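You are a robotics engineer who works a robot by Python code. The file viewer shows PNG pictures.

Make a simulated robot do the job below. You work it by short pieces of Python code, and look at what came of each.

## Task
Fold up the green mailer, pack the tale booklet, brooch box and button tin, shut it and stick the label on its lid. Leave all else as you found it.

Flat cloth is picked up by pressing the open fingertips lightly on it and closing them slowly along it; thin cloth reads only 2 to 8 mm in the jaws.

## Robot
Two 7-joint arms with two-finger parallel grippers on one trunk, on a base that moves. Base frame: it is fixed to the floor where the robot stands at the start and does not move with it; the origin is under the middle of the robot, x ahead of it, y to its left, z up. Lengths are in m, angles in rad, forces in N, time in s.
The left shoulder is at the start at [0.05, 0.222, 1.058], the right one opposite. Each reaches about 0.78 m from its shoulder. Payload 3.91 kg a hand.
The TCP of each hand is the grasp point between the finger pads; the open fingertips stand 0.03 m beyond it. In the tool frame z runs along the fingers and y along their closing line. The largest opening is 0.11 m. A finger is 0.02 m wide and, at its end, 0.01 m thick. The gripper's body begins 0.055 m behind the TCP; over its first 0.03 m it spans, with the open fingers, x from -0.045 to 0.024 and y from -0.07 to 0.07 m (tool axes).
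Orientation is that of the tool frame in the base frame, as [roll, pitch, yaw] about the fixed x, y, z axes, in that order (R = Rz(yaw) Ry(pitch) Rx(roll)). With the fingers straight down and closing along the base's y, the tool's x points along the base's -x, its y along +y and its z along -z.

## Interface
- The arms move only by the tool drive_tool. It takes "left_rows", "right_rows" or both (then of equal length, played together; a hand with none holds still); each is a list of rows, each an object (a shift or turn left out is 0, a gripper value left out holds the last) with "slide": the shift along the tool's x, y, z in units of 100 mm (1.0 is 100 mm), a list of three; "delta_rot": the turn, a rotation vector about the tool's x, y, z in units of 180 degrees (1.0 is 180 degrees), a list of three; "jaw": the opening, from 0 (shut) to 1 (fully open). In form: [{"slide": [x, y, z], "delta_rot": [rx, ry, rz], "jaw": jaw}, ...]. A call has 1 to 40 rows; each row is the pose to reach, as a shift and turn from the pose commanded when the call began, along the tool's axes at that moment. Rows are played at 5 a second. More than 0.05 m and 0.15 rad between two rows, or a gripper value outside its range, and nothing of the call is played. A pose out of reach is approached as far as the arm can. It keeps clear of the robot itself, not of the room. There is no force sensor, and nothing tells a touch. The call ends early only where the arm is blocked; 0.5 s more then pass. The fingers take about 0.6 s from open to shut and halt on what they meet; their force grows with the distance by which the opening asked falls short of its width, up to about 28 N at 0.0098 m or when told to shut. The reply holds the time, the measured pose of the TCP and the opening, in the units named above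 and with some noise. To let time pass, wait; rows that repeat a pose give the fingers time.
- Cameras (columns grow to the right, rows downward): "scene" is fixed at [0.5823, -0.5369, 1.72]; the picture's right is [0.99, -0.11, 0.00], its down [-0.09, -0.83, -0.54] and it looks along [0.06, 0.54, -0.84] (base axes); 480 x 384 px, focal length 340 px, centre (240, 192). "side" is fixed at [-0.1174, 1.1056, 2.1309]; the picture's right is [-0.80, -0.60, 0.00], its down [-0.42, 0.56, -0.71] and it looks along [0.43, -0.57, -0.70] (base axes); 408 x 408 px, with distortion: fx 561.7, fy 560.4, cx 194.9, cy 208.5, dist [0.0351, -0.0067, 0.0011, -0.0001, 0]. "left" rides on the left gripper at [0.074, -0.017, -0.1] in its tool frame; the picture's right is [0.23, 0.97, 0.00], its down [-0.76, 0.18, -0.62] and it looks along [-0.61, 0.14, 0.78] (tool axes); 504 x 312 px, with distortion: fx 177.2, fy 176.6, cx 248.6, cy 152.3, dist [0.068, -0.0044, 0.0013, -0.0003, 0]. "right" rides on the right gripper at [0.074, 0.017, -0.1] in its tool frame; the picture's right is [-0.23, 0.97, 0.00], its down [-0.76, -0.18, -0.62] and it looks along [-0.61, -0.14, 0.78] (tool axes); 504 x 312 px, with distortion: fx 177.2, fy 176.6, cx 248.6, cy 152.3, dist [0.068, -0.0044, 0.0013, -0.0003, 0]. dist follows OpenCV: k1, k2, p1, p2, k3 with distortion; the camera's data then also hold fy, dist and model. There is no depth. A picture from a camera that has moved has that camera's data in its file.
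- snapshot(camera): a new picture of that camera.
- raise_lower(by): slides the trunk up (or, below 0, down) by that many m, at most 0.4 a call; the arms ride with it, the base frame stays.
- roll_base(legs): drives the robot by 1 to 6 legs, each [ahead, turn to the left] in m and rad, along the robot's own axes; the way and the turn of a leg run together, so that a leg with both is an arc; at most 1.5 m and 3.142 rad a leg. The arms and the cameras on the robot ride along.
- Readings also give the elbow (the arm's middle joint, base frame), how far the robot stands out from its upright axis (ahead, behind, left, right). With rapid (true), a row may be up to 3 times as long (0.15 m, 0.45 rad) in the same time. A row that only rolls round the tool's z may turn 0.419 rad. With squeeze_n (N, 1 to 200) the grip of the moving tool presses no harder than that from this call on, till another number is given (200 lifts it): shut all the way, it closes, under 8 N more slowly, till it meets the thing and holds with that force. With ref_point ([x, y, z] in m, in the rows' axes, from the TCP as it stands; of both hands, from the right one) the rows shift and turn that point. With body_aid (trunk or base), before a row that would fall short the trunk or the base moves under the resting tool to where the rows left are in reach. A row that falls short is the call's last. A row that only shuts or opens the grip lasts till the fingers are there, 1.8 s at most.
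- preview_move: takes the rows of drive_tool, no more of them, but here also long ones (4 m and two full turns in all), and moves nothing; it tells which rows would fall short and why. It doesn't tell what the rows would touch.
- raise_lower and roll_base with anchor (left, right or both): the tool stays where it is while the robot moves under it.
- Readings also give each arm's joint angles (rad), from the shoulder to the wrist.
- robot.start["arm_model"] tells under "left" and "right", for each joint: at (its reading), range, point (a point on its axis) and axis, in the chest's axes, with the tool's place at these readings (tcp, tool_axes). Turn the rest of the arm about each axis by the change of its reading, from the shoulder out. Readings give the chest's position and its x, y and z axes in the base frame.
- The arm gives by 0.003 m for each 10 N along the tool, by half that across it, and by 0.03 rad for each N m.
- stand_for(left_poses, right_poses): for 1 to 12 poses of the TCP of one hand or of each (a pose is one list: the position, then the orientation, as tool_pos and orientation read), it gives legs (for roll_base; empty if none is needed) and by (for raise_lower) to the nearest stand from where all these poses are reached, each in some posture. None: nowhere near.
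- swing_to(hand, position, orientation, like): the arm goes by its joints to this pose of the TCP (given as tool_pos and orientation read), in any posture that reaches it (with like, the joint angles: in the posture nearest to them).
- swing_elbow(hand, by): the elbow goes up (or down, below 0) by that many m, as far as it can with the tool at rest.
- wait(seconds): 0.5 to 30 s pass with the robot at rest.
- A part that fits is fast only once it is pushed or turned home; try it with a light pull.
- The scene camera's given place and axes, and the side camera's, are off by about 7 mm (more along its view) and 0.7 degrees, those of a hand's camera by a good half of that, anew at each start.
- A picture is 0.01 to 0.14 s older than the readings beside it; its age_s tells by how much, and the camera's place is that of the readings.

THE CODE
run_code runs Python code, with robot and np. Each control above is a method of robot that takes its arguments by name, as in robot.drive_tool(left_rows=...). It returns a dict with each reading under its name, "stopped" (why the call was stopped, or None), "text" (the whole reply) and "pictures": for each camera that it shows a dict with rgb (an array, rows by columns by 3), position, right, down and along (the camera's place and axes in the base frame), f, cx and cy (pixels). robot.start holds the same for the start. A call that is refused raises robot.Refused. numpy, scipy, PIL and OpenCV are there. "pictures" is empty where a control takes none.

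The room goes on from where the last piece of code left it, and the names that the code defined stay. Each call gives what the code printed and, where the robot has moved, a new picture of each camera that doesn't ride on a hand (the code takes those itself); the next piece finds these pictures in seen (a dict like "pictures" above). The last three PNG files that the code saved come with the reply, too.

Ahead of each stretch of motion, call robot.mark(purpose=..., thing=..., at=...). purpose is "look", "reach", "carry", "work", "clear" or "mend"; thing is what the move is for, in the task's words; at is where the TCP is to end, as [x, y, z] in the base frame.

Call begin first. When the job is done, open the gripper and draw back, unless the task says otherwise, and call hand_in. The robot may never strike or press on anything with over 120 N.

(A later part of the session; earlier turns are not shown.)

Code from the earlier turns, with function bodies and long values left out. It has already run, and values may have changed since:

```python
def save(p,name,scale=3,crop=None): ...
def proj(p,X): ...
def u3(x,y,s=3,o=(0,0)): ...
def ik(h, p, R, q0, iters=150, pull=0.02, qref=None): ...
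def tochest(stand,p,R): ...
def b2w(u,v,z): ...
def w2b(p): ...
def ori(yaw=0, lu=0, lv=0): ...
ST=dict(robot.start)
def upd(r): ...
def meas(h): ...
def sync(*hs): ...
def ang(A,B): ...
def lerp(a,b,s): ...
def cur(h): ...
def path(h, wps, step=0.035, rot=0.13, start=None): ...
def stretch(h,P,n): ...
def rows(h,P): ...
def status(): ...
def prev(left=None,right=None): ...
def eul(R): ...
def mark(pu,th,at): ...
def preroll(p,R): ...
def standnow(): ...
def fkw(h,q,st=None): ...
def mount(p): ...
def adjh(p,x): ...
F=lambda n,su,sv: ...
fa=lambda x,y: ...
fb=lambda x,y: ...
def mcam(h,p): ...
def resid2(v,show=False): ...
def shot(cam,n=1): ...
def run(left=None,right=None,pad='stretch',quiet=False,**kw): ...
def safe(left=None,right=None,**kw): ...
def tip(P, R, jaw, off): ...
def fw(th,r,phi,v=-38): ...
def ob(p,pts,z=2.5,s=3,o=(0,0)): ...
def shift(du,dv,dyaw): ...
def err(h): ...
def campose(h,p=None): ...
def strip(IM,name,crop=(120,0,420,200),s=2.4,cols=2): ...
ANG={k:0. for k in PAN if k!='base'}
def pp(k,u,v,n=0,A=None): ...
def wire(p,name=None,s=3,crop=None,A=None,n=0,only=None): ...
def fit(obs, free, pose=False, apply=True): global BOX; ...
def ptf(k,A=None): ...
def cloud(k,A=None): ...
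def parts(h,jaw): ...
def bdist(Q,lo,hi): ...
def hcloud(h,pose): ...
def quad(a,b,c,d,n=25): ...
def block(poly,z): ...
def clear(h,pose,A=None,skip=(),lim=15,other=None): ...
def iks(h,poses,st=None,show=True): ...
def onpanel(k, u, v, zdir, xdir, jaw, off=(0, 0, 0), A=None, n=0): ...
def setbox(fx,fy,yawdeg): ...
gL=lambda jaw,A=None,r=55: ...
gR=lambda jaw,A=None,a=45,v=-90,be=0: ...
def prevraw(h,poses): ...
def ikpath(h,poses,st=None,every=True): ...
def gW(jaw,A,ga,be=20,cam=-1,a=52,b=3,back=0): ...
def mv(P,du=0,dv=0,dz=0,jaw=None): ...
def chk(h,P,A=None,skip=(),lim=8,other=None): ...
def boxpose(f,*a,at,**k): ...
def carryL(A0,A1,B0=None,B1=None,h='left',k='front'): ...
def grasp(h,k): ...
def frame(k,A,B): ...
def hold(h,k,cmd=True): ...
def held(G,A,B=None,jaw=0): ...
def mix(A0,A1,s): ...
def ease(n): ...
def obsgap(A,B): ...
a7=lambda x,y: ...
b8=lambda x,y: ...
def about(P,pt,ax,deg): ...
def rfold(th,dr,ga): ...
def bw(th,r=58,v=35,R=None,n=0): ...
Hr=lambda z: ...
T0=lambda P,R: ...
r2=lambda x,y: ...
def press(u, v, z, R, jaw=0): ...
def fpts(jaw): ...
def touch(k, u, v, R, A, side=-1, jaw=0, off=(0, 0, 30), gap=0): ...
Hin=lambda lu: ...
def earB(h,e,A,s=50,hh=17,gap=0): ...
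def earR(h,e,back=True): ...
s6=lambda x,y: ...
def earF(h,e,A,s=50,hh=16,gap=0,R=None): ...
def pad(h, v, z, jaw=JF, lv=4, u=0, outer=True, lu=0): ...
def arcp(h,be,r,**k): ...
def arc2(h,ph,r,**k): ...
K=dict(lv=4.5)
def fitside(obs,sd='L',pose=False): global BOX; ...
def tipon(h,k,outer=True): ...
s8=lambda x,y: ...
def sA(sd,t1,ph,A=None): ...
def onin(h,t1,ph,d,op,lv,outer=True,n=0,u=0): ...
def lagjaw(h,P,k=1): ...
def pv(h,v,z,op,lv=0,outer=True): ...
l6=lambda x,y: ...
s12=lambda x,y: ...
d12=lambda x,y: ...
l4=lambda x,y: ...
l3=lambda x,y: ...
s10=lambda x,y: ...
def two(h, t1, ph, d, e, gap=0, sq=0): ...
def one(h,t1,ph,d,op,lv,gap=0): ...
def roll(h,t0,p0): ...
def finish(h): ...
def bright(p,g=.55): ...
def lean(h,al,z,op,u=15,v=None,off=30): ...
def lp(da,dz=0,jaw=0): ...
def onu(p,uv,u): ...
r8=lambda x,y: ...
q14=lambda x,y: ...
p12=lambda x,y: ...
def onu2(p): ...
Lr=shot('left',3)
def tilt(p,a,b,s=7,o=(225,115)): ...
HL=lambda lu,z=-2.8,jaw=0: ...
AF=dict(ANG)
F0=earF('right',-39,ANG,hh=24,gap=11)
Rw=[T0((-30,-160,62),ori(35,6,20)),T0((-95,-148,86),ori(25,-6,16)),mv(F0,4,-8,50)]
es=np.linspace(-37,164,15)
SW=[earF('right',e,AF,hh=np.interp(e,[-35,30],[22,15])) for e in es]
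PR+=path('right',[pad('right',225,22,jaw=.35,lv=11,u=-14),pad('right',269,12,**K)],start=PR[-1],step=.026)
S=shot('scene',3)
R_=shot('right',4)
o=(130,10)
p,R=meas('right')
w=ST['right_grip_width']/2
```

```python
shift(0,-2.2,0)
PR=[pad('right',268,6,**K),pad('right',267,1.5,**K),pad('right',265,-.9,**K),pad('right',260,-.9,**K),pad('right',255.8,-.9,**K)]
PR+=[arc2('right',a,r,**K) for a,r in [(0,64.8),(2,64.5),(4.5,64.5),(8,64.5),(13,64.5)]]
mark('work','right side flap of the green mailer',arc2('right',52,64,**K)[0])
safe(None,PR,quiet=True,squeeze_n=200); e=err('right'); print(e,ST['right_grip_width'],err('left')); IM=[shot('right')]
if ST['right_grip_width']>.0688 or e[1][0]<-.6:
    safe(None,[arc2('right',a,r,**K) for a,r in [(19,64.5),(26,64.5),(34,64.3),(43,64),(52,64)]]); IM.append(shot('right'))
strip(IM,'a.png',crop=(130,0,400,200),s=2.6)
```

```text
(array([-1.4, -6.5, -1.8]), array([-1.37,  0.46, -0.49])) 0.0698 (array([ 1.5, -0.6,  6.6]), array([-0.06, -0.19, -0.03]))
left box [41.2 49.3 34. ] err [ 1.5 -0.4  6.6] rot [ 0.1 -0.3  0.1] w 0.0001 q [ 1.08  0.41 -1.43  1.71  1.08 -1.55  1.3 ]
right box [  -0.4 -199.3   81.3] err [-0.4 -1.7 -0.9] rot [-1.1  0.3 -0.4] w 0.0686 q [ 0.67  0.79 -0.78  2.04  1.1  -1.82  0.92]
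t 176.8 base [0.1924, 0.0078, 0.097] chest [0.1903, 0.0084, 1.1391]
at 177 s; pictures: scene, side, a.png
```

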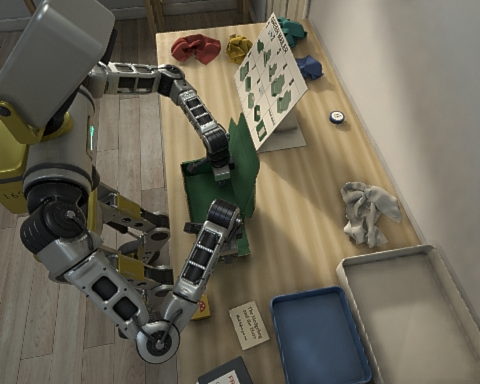

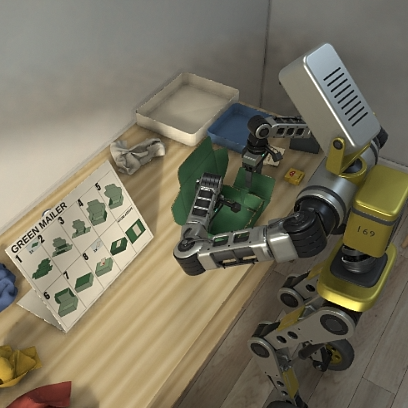

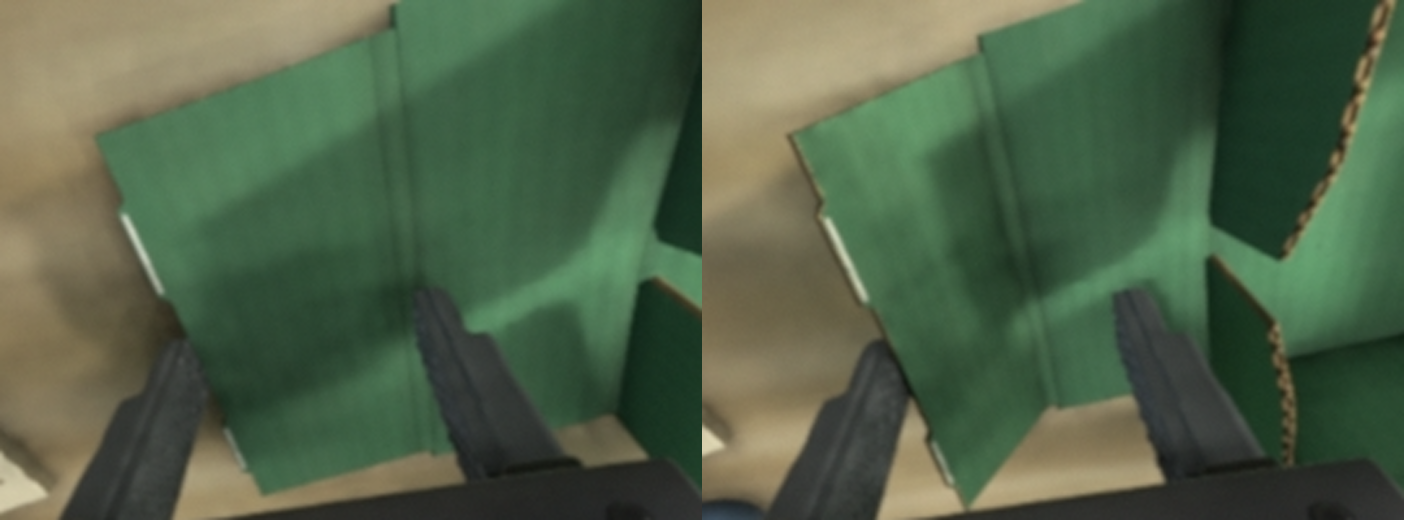

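```python
PR=[pad('right',v,z,jaw=j/110,**K) for v,z,j in [(220,53,62),(209,58,55),(197,67,48),(184,80,46),(171,94,46),(157,106,46)]]
seq=[(49,63,40,6),(58,62,34,9),(67,62,29,12),(75,63,26,15),(82,66,26,18),(86,73,26,20),(87,81,26,22)]
P2=[onin('right',a,b,53,op,lv) for a,b,op,lv in seq]
for x,(a,b,op,lv) in zip(P2,seq):
    c=clear('right',x,sA('R',a,b),skip=('inR',),lim=20,other=cur('left'))
    if c: print(a,c)
mark('work','right side wall of the green mailer',P2[-1][0])
safe(None,PR+P2)
R1=shot('right',1)
PR=[pv('right',v,z,op,lv) for v,z,op,lv in [(78,104,26,23),(102,119,28,24),(134,126,34,25),(170,126,42,26),(208,120,48,27),(244,110,52,28),(268,100,54,28)]]
mark('reach','right side wall of the green mailer',PR[-1][0])
safe(None,lagjaw('right',PR)[:-1])
ANG.update(sA('R',38,32))
R_=shot('right',3); S=shot('scene',3); D=shot('side',3)
wire(R1,'c.png',2,A=sA('R',87,81)); wire(R_,'b.png',3,(100,0,400,200)); wire(D,'a.png',10,(205,150,290,240))
```

```text
86 ['f+/other 19']
87 ['f+/other 13']
left box [41.2 49.3 34.1] err [ 1.5 -0.4  6.7] rot [ 0.1 -0.3 -0. ] w 0.0001 q [ 1.08  0.41 -1.43  1.71  1.08 -1.55  1.3 ]
right box [ -0.6 -62.  122.7] err [-0.6  0.3 -0.5] rot [-0.4 -0.2  0.1] w 0.0258 q [ 0.92  0.62 -1.03  2.04  1.29 -1.54  1.19]
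t 179.9 base [0.1923, 0.0076, 0.097] chest [0.1902, 0.0085, 1.1383]
left box [41.2 49.3 34.1] err [ 1.5 -0.4  6.7] rot [ 0.1 -0.3  0.1] w 0.0001 q [ 1.08  0.41 -1.43  1.72  1.08 -1.55  1.3 ]
right box [  -0.6 -257.5  138. ] err [-0.6  0.7 -1.2] rot [-0.1  0.  -0. ] w 0.0517 q [ 0.68  1.22 -0.71  1.98  1.72 -1.41  0.59]
t 181.7 base [0.1924, 0.0076, 0.097] chest [0.1904, 0.0086, 1.1383]
at 182 s; pictures: scene, side, c.png, b.png, a.png
```

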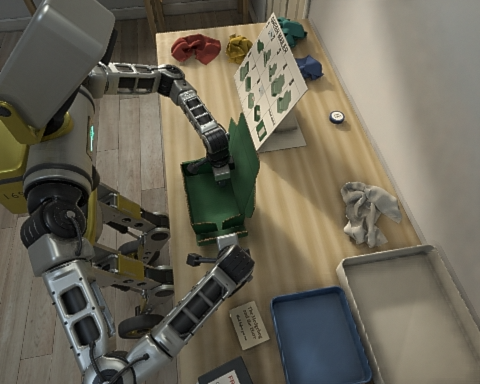

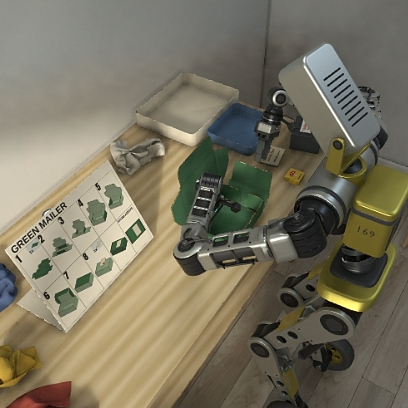

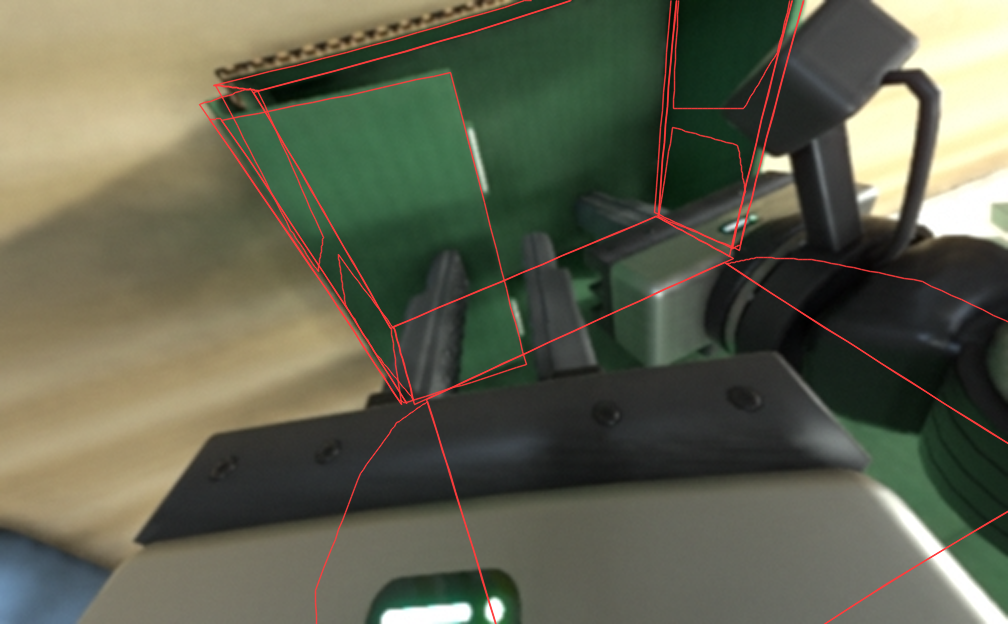

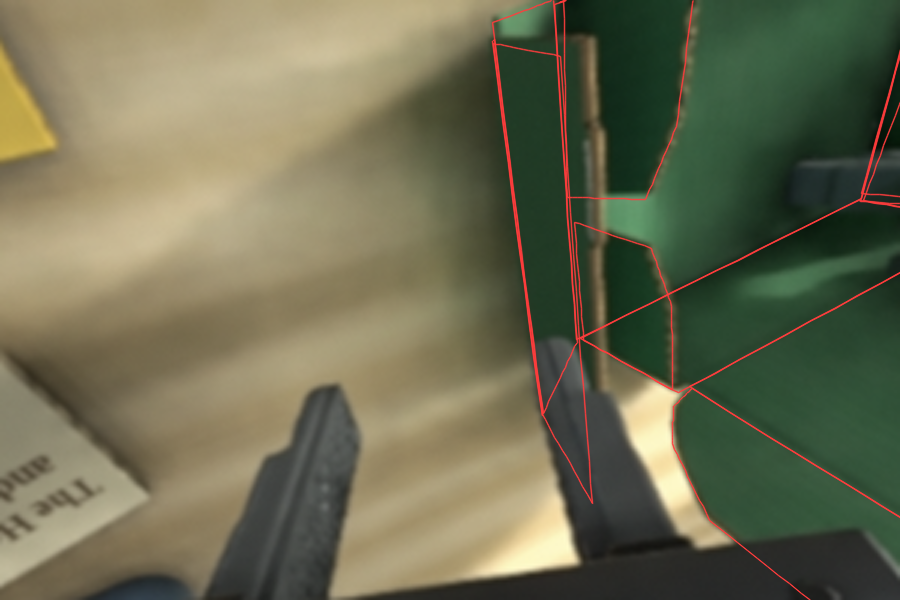

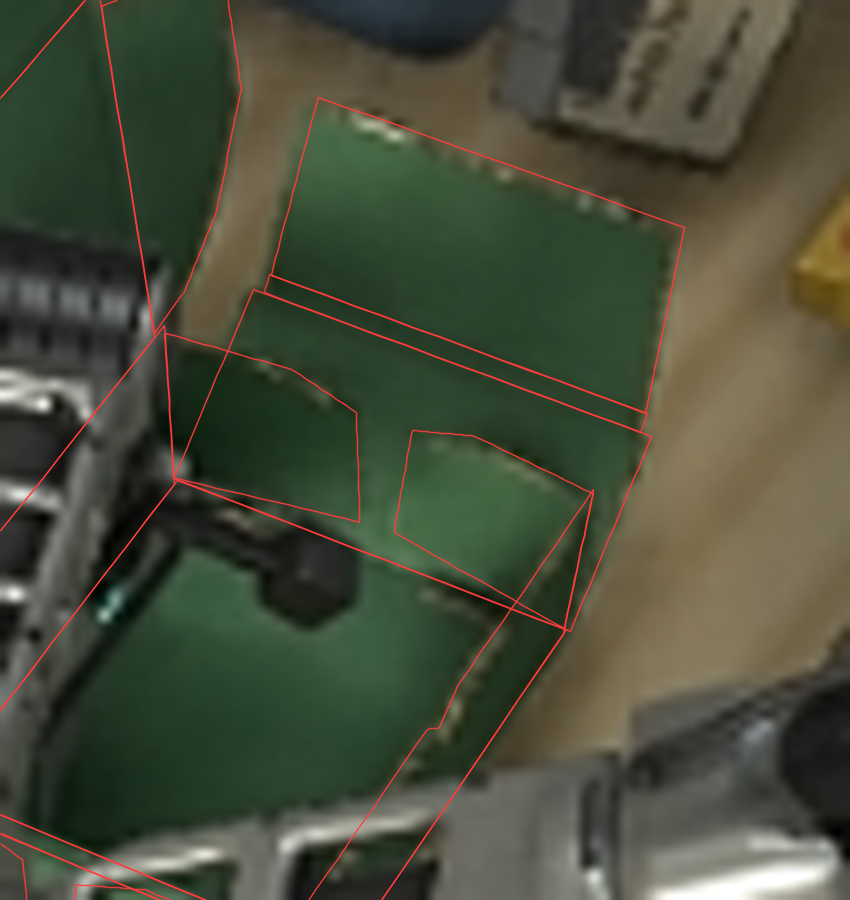

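```python
l3=lambda x,y:u3(x,y,3,(100,0))
fitside([(R_,l3(588,36),'inR',(-66.4,-261.2)),(R_,l3(495,38),'inR',(-70.5,-193)),(R_,l3(600,380),'inR',(-60,-261.2),(60,-261.2)),(R_,l3(530,330),'inR',(-60,-193),(60,-193))],'R')
t0,p0=ANG['sideR'],2*ANG['stripR']
P,C=roll('right',t0,p0)
P=[one('right',t0,p0,54,54,27,7),one('right',42,46,52,56,29)]+P[1:11]
for a,b in zip([cur('right')]+P[:-1],P): print(round(np.linalg.norm(a[0]-b[0])*1000),round(ang(a[1],b[1]),2),end=' | ')
PR=path('right',[P[0]],step=.022)+P[1:]
chk('right',PR[:2],ANG,lim=4); chk('right',PR,ANG,skip=('inR','sideR','stripR','eFR','eBR'),lim=15,other=[cur('left')])
mark('work','right side wall of the green mailer',PR[-1][0])
safe(None,lagjaw('right',PR))
ANG.update(sA('R',90,133))
R_=shot('right',2); L=shot('left',2)
wire(R_,'b.png',3,(100,0,420,200),n=-1.5); wire(L,'c.png',2)
```

```text
[38.  37.4] [ 1.3  5.9 -0.4  1.5  1.1  0.3]
30 0.02 | 23 0.03 | 18 0.03 | 23 0.02 | 21 0.02 | 17 0.0 | 13 0.01 | 12 0.1 | 13 0.13 | 11 0.13 | 9 0.09 | 9 0.02 | left box [41.3 49.2 34.1] err [ 1.6 -0.6  6.7] rot [ 0.1 -0.3 -0. ] w 0.0001 q [ 1.08  0.41 -1.43  1.71  1.08 -1.54  1.3 ]
right box [ -0.1 -97.6  67.4] err [-0.1 -0.1 -1.7] rot [-0.4 -0.1 -0.2] w 0.0434 q [ 0.9   0.61 -1.15  1.98  1.11 -1.68  1.18]
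t 185.0 base [0.1924, 0.0076, 0.097] chest [0.1898, 0.0083, 1.1405]
at 185 s; pictures: scene, side, b.png, c.png
```

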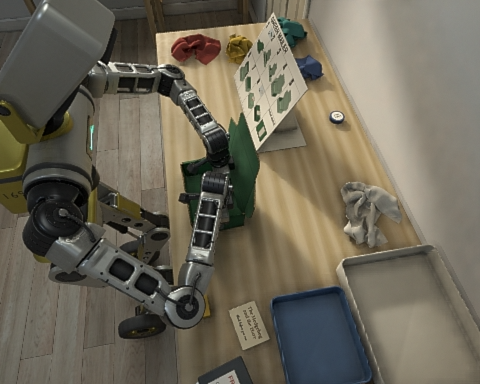

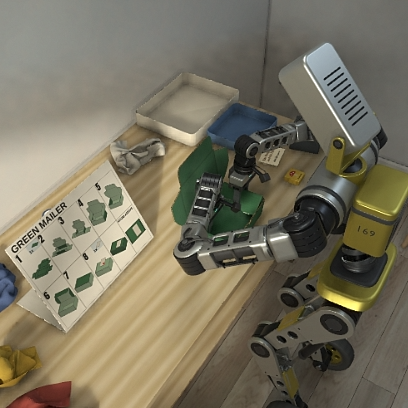

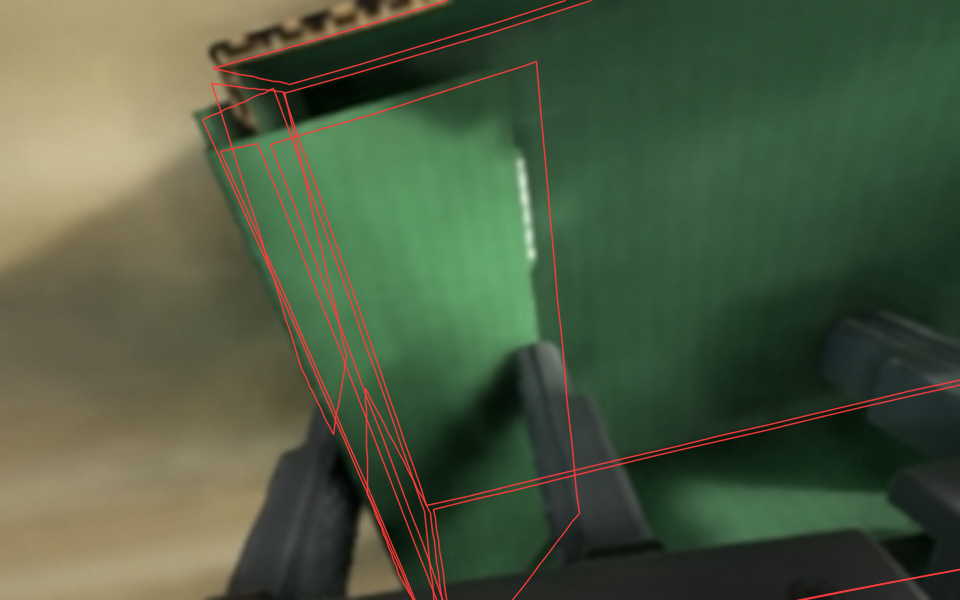

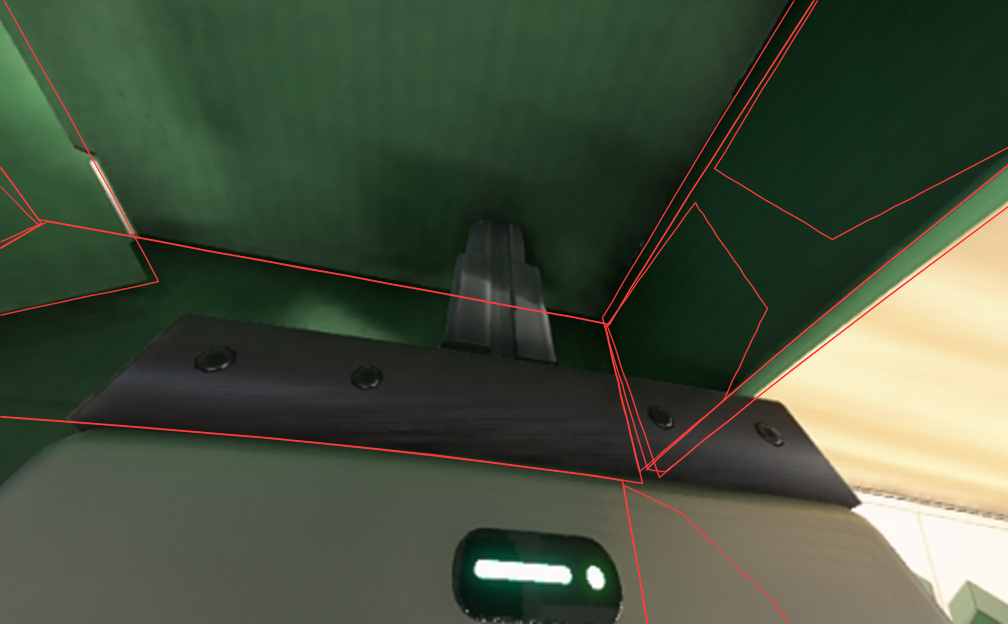

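```python
a=tip((3,-100,37),ori(0,6,2.5),41/110,(0,0,30))
PR=[a,lean('right',13,30,37,8,v=101),lean('right',20,24,32,12,v=102.5),lean('right',26,19,23,15),lean('right',26,17,12,15),lean('right',26,17,0,15,v=112.3)]
PR=lagjaw('right',PR); PR+=[PR[-1]]
mark('work','right side wall of the green mailer',PR[-1][0])
safe(None,PR)
Rp=shot('right',2); Lp=shot('left',3)
Pp=cur('right'); piv=w2b(Pp[0]+Pp[1][:,2]*.018)
save(bright(Rp),'b.png',6,(150,50,310,220)); save(bright(Lp),'c.png',8,(0,30,90,130))
```

```text
left box [41.2 48.8 34.1] err [ 1.5 -0.9  6.7] rot [-0.1 -0.3  0.1] w 0.0001 q [ 1.08  0.41 -1.43  1.72  1.08 -1.54  1.3 ]
right box [  -0.7 -111.9   44.1] err [-2.6  0.4  0.1] rot [-0.   0.3  0.1] w 0.0086 q [ 0.84  0.69 -1.37  2.2   0.52 -1.58  1.37]
t 187.0 base [0.1923, 0.0076, 0.097] chest [0.1909, 0.0092, 1.1381]
at 187 s; pictures: scene, side, b.png, c.png
```

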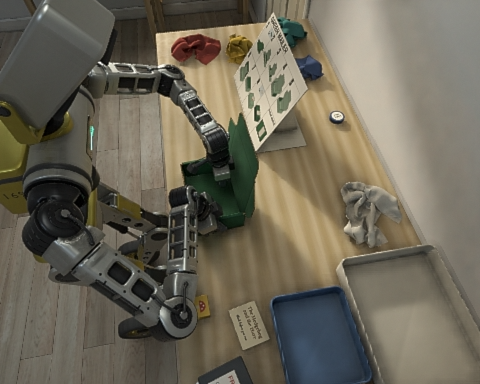

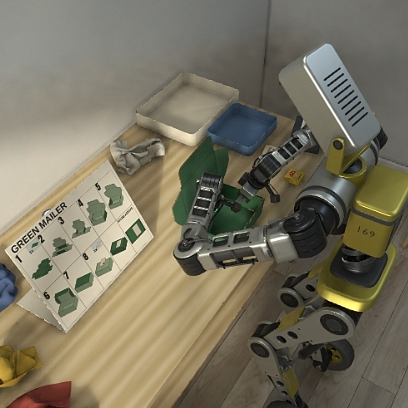

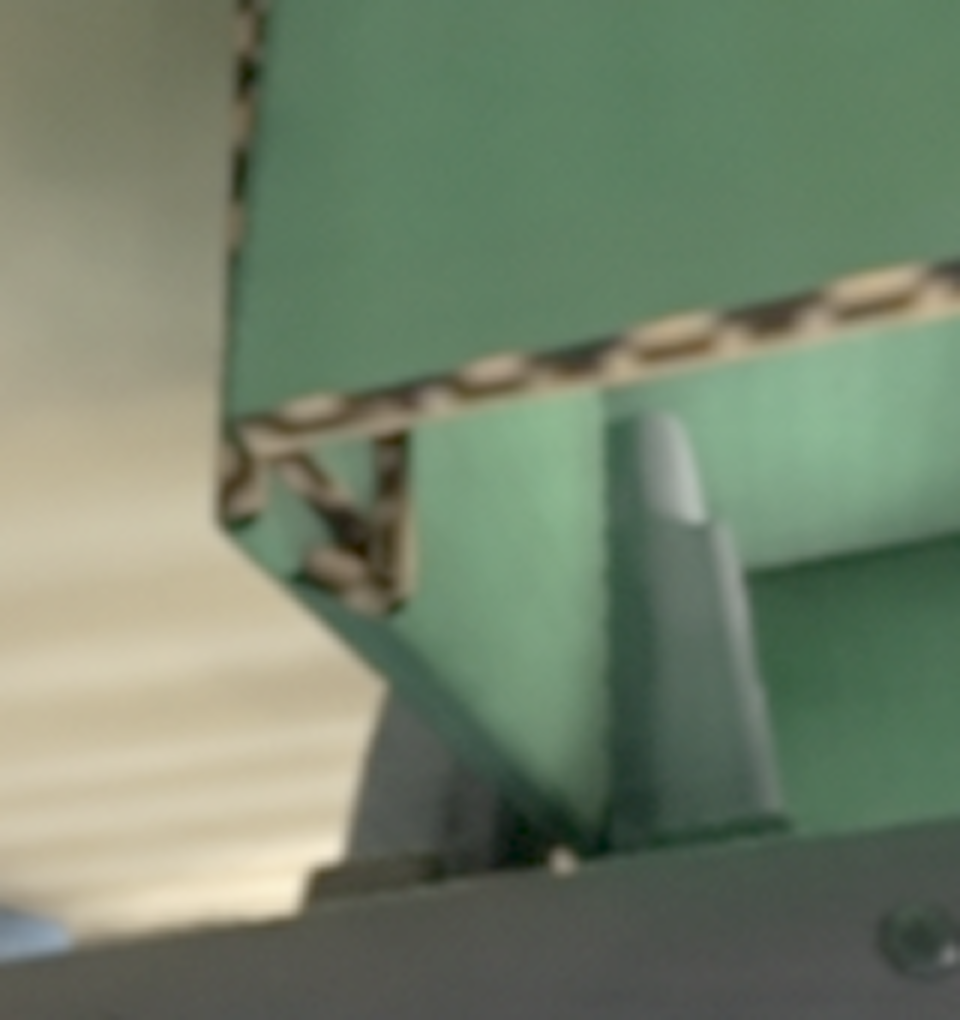

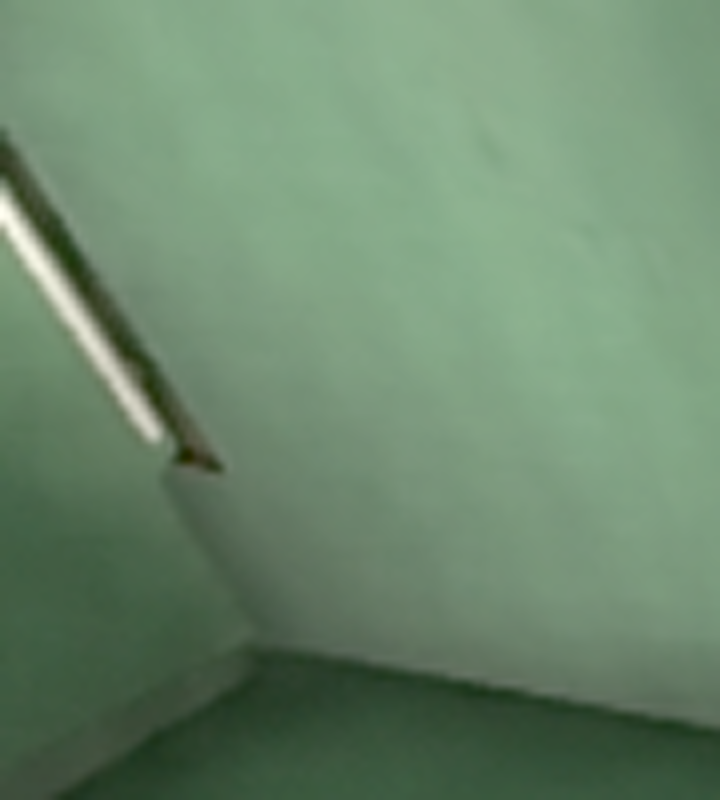

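```python
safe(None,[lp(3,-.5),lp(6,-2),lp(9,-6),lp(9,-12),lp(9,-17),lp(9,-21),lp(9,-23),lp(9,-23)],squeeze_n=8)
p,R=meas('right'); print(np.round(w2b(p+R@[.024,0,-.055]),1))
Rq=shot('right',2); Lq=shot('left',3)
save(bright(Rq),'b.png',6,(150,80,310,230)); strip([bright(Lp),bright(Lq)],'c.png',crop=(0,30,70,120),s=8)
```

```text
left box [41.2 48.8 34.1] err [ 1.5 -0.9  6.7] rot [-0.2 -0.4  0. ] w 0.0001 q [ 1.08  0.41 -1.43  1.71  1.08 -1.54  1.3 ]
right box [  -1.1 -111.2   38.6] err [-0.6  1.1 19.1] rot [-0.1  1.3 -0.1] w 0.0094 q [ 0.79  0.7  -1.42  2.23  0.3  -1.55  1.42]
t 189.0 base [0.1924, 0.0076, 0.097] chest [0.1896, 0.0084, 1.1379]
[ -51.6 -111.1   71. ]
at 189 s; pictures: scene, side, b.png, c.png
```

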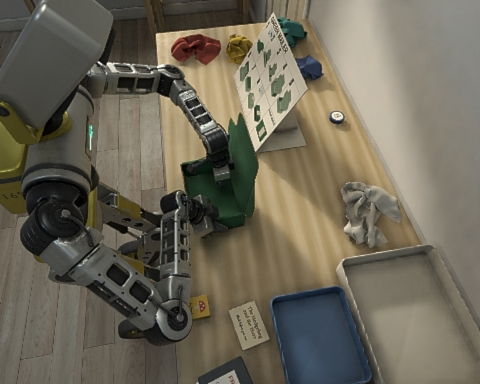

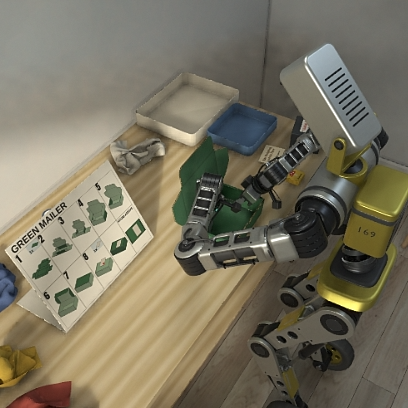

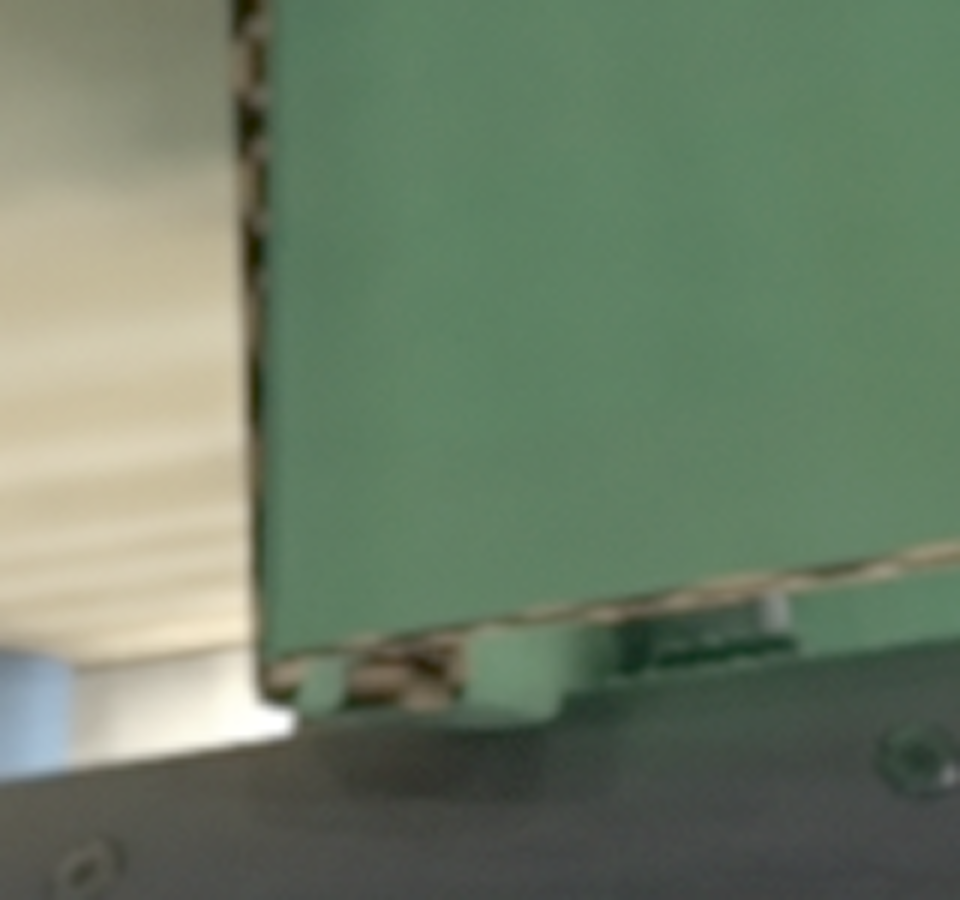

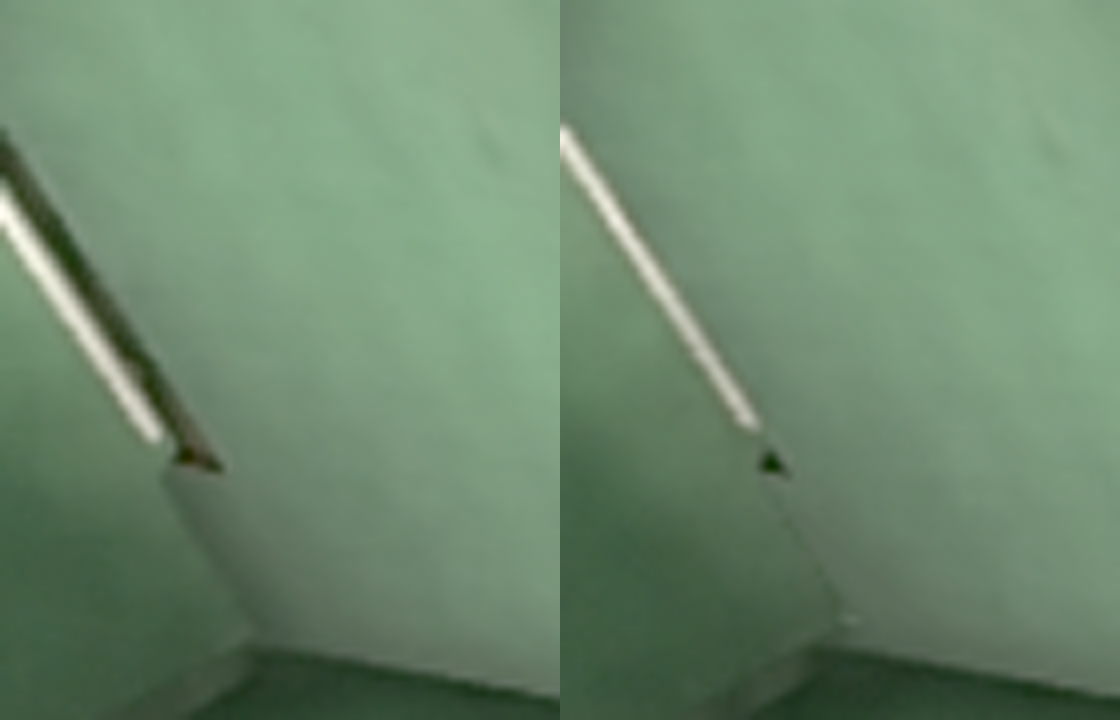

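```python
safe(None,[lp(9,-23)]*2,squeeze_n=200,quiet=True); print(err('right'),ST['right_grip_width']); L2=shot('left',2)
safe(None,[lp(9,-23,8.5/110),lp(9,-24,8.5/110),lp(9,-24,8.5/110)])
p,R=meas('right'); print(np.round(w2b(p+R@[.024,0,-.055]),1))
Rq=shot('right',2); L3=shot('left',3)
save(bright(Rq),'b.png',6,(150,130,310,230)); strip([bright(Lq),bright(L2),bright(L3)],'c.png',crop=(0,30,55,120),s=8,cols=3)
```

```text
(array([-0.6,  1. , 19.1]), array([-0.03,  1.31, -0.  ])) 0.0091
left box [41.1 48.8 34.1] err [ 1.4 -0.9  6.7] rot [-0.2 -0.4  0. ] w 0.0001 q [ 1.08  0.41 -1.43  1.71  1.08 -1.54  1.3 ]
right box [  -1.5 -111.1   38.2] err [-1.   1.2 19.7] rot [0.  1.9 0.2] w 0.0097 q [ 0.79  0.7  -1.42  2.23  0.32 -1.55  1.42]
t 190.5 base [0.1924, 0.0076, 0.097] chest [0.1896, 0.0084, 1.1376]
[ -51.7 -111.3   71.2]
at 191 s; pictures: scene, side, b.png, c.png
```

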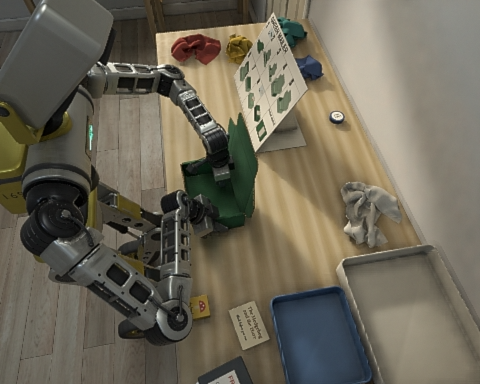

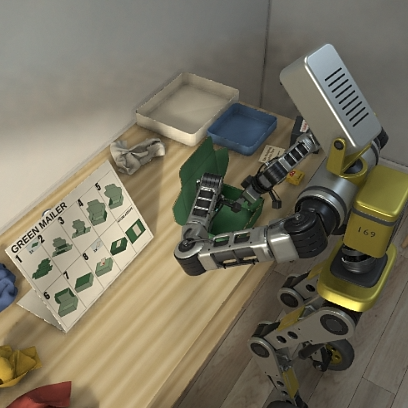

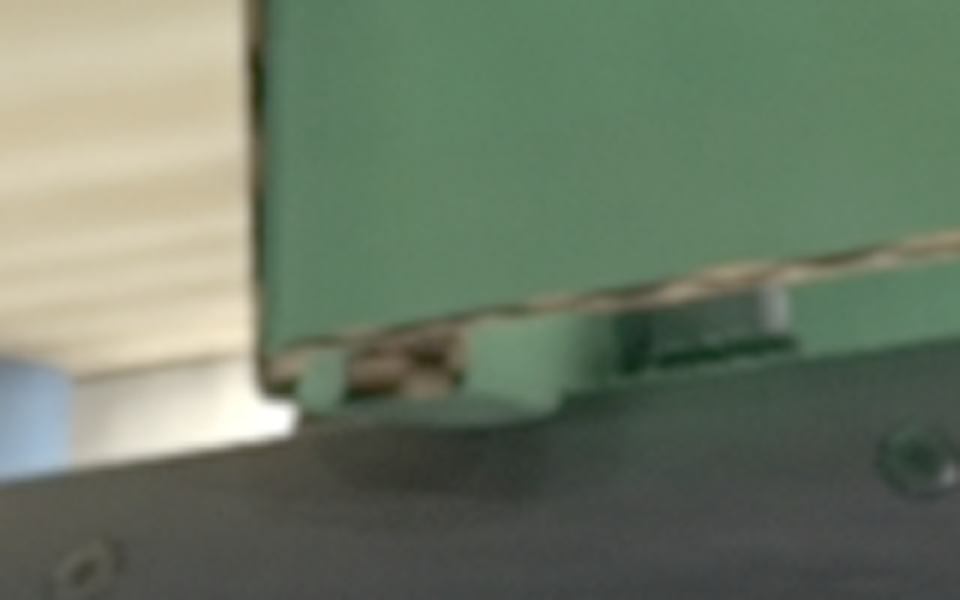

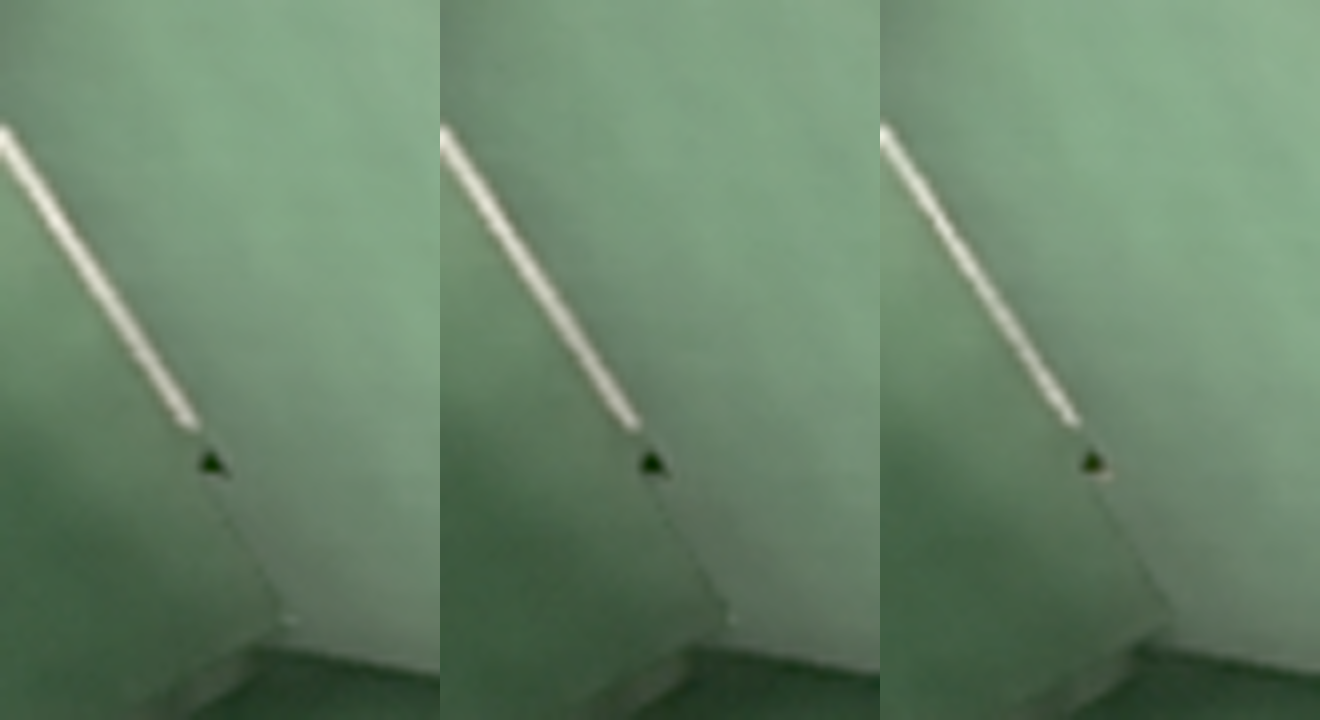

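```python
Rq=shot('right',8)
save(bright(Rq),'b.png',16,(185,175,255,210))
print(w2b(Rq['position']),w2b(Lr['position']))
k=lambda x,y:u3(x,y,6,(150,50))
print(onu(Rp,[k(305,575),k(380,612),k(405,595),k(408,450),k(378,450)],-71).tolist(),onu(Rp,[k(220,515),k(262,505)],-75).tolist())
```

```text
[-119.9899  -93.4974   79.0537] [-112.0536   99.7327   83.1228]
[[-71.0, -113.0, 73.3], [-71.0, -109.3, 76.0], [-71.0, -108.1, 75.4], [-71.0, -107.7, 67.2], [-71.0, -109.3, 66.9]] [[-75.0, -115.3, 71.8], [-75.0, -113.3, 71.7]]
at 191 s; pictures: b.png
```

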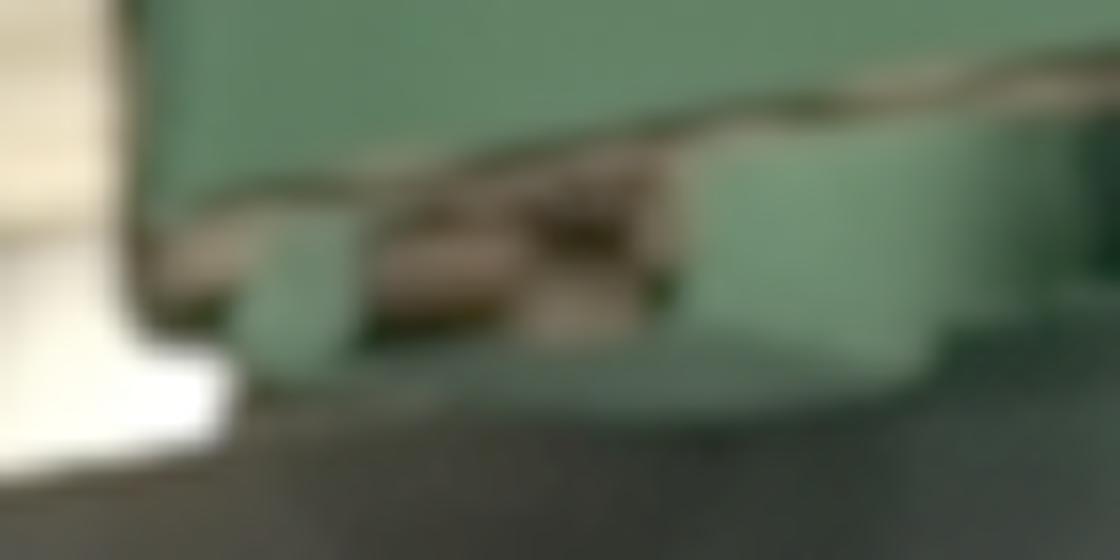

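```python
j=18/110
safe(None,[lp(9,-24.5,j),lp(9,-25,j),lp(9,-25,j),lp(9,-25,j)])
p,R=meas('right'); print(np.round(w2b(p+R@[.024,0,-.055]),1))
Rq=shot('right',6); L4=shot('left',3)
save(bright(Rq),'b.png',16,(185,175,255,210)); strip([bright(L2),bright(L3),bright(L4)],'c.png',crop=(0,30,55,120),s=8,cols=3)
```

```text
left box [41.1 48.8 34.1] err [ 1.4 -0.9  6.7] rot [-0.2 -0.7  0.1] w 0.0001 q [ 1.08  0.41 -1.43  1.71  1.08 -1.54  1.3 ]
right box [  -1.6 -110.    36.5] err [-1.   2.3 19. ] rot [0.6 2.7 0.6] w 0.0178 q [ 0.79  0.71 -1.41  2.23  0.34 -1.53  1.41]
t 191.7 base [0.1924, 0.0076, 0.097] chest [0.1897, 0.0086, 1.1377]
[ -51.2 -110.9   70.2]
at 192 s; pictures: scene, side, b.png, c.png
```

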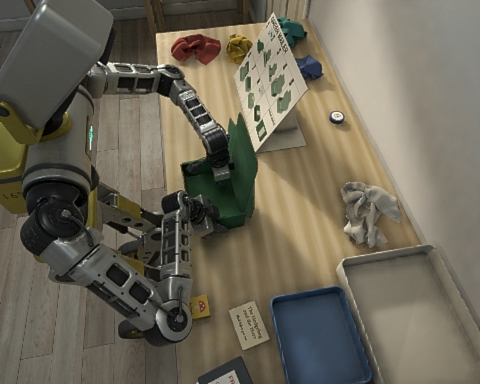

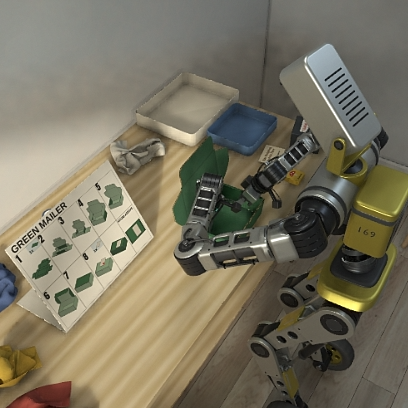

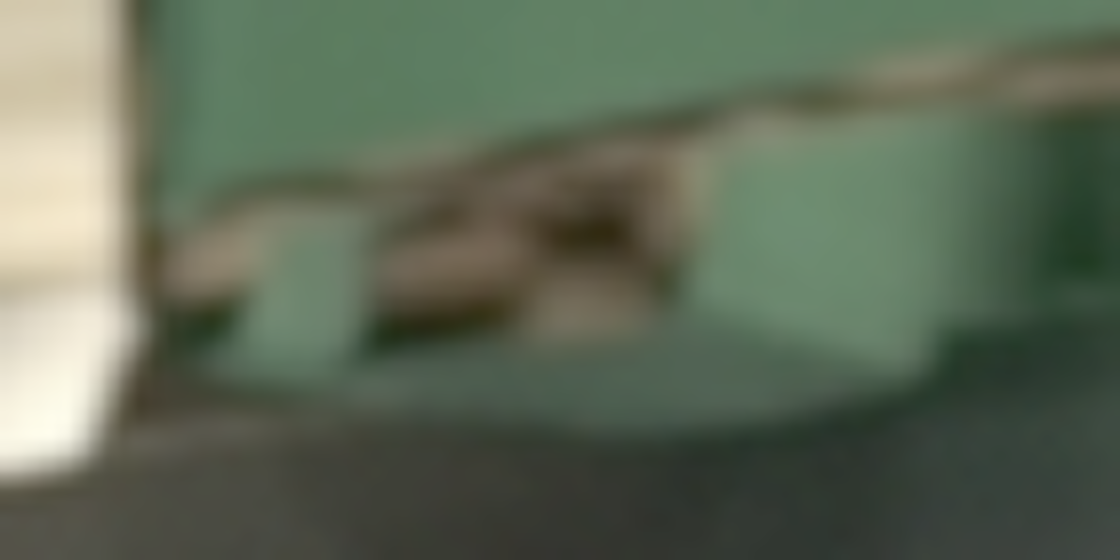

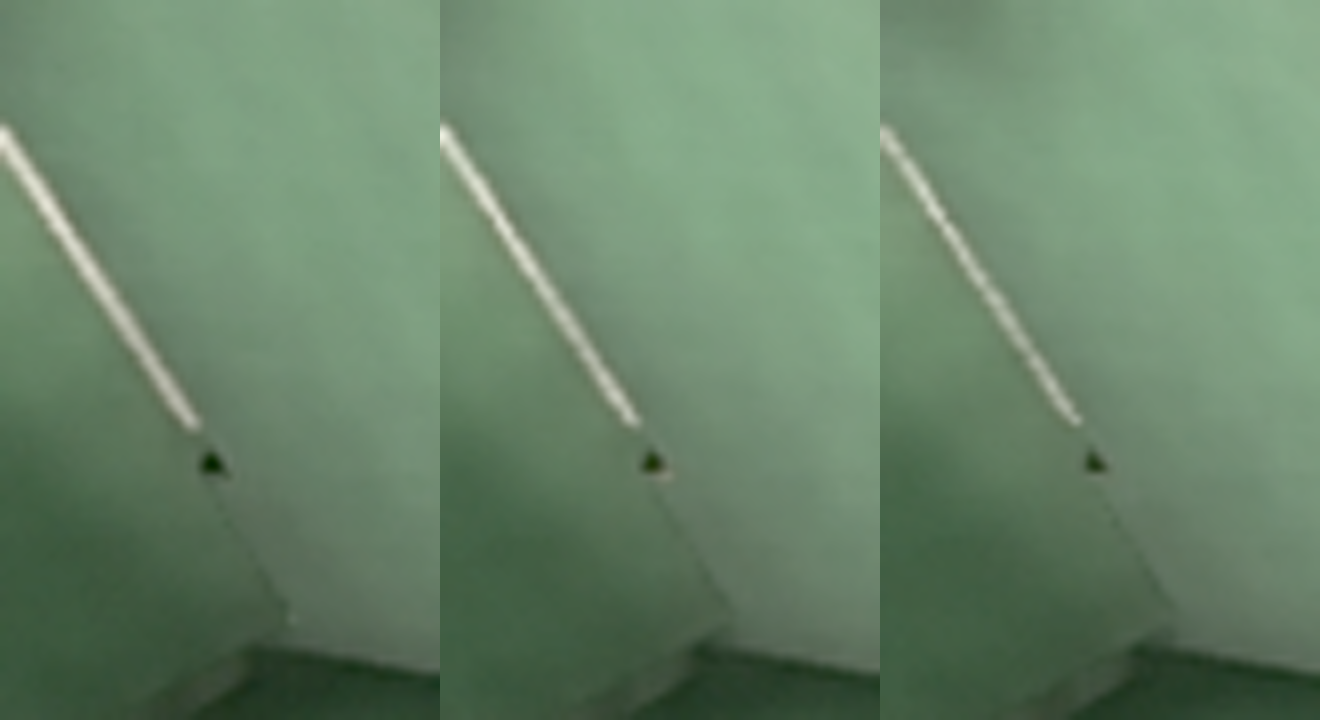

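```python
Ph=cur('left'); pvt=w2b(Ph[0]+Ph[1][:,2]*.03)
PL=[about(Ph,pvt,(0,-1,0),a) for a in (2.5,5,7,7)]
PL=[mv(x,dz=.15*a) for x,a in zip(PL,(2.5,5,7,7))]
safe(PL,[lp(9,-25.5,j),lp(9,-26,j),lp(9,-26,j),lp(9,-26,j)])
p,R=meas('right'); print(np.round(w2b(p+R@[.024,0,-.055]),1))
Rq=shot('right',6); L5=shot('left',3)
save(bright(Rq),'b.png',16,(185,175,255,210)); strip([bright(L4),bright(L5)],'c.png',crop=(0,30,70,140),s=8,cols=2)
```

```text
left box [36.1 49.3 34.8] err [ 0.1 -0.4  6.7] rot [-0.1 -0.5  0.2] w 0.0001 q [ 1.07  0.44 -1.46  1.81  0.94 -1.52  1.38]
right box [  -1.7 -109.9   36.4] err [-1.1  2.4 19.9] rot [0.7 2.6 0.7] w 0.0178 q [ 0.79  0.71 -1.41  2.23  0.34 -1.52  1.41]
t 192.6 base [0.1924, 0.0076, 0.097] chest [0.1896, 0.0087, 1.1377]
[ -51.4 -111.    70. ]
at 193 s; pictures: scene, side, b.png, c.png
```

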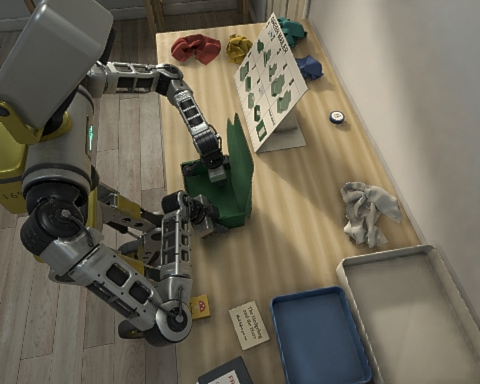

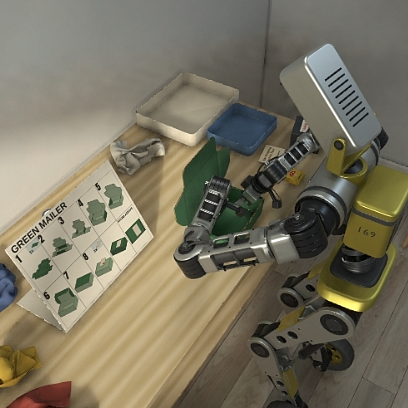

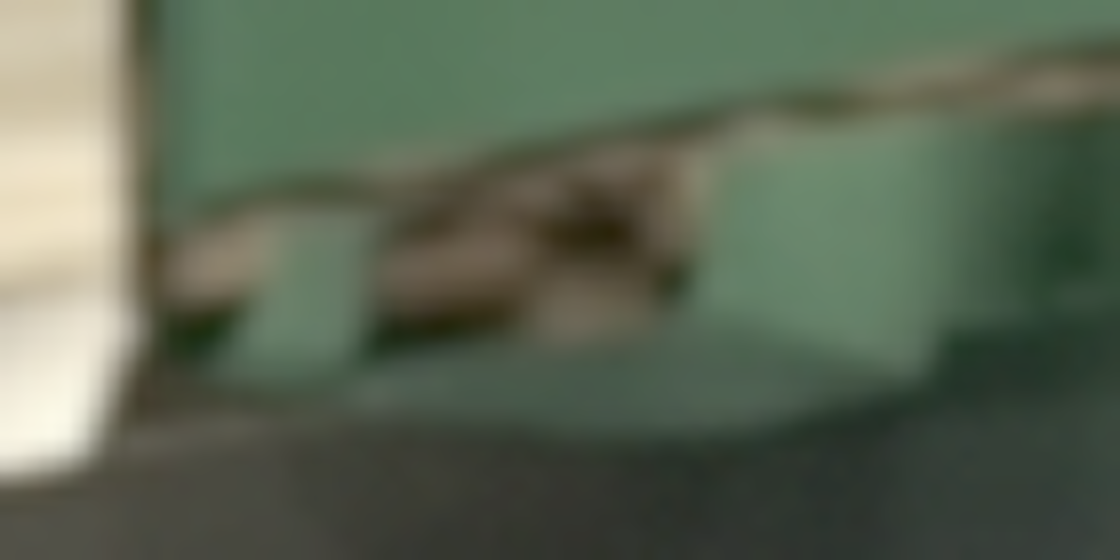

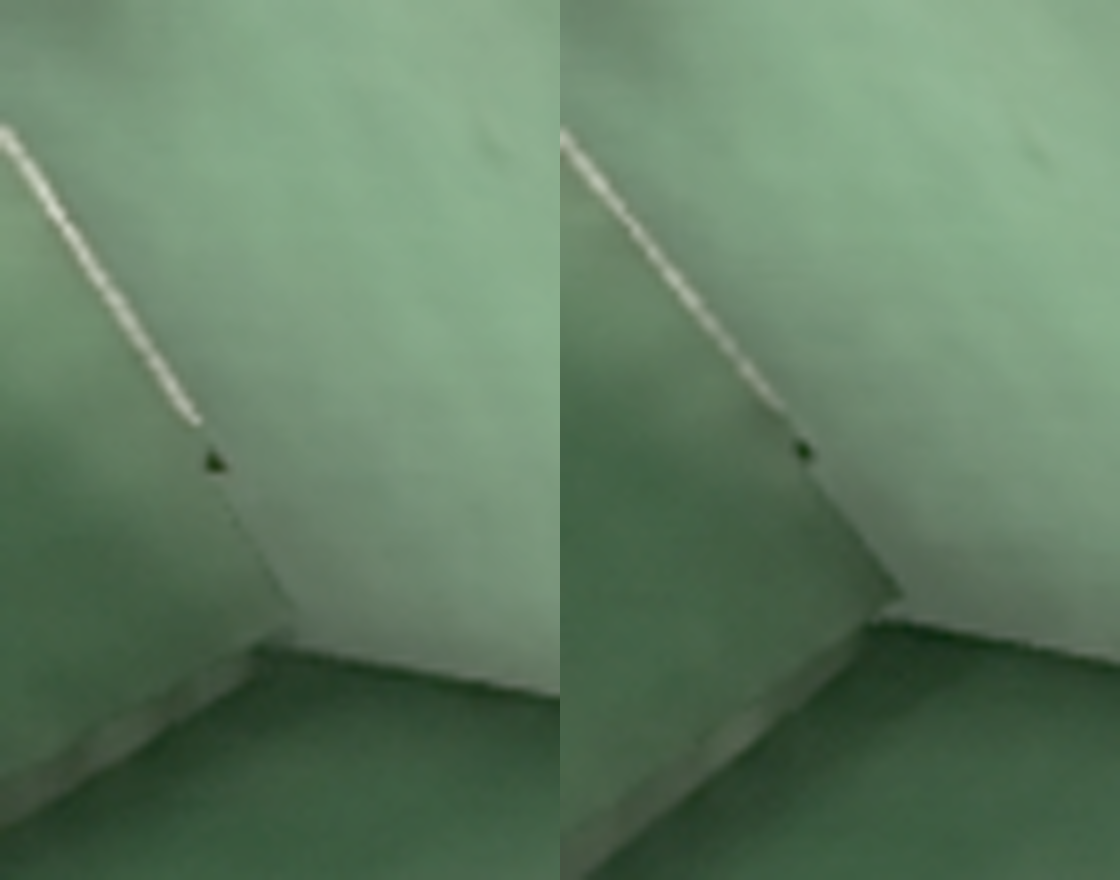

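```python
safe(None,[lp(9,-18,j),lp(9,-10,j),lp(9,-2,j),lp(9,5,j)])
Rq=shot('right',6); L6=shot('left',3)
save(bright(Rq),'b.png',9,(165,120,285,210)); strip([bright(L5),bright(L6)],'c.png',crop=(0,30,70,140),s=8,cols=2)
```

```text
left box [36.4 49.3 34.7] err [ 0.4 -0.4  6.6] rot [-0.1  0.1 -0. ] w 0.0001 q [ 1.07  0.44 -1.46  1.81  0.95 -1.53  1.38]
right box [  -0.9 -112.7   45.6] err [-0.3 -0.4 -1.9] rot [-0.1  0.1 -0. ] w 0.0178 q [ 0.8   0.71 -1.42  2.26  0.29 -1.57  1.43]
t 194.0 base [0.1923, 0.0076, 0.097] chest [0.1922, 0.0099, 1.1379]
at 194 s; pictures: scene, side, b.png, c.png
```

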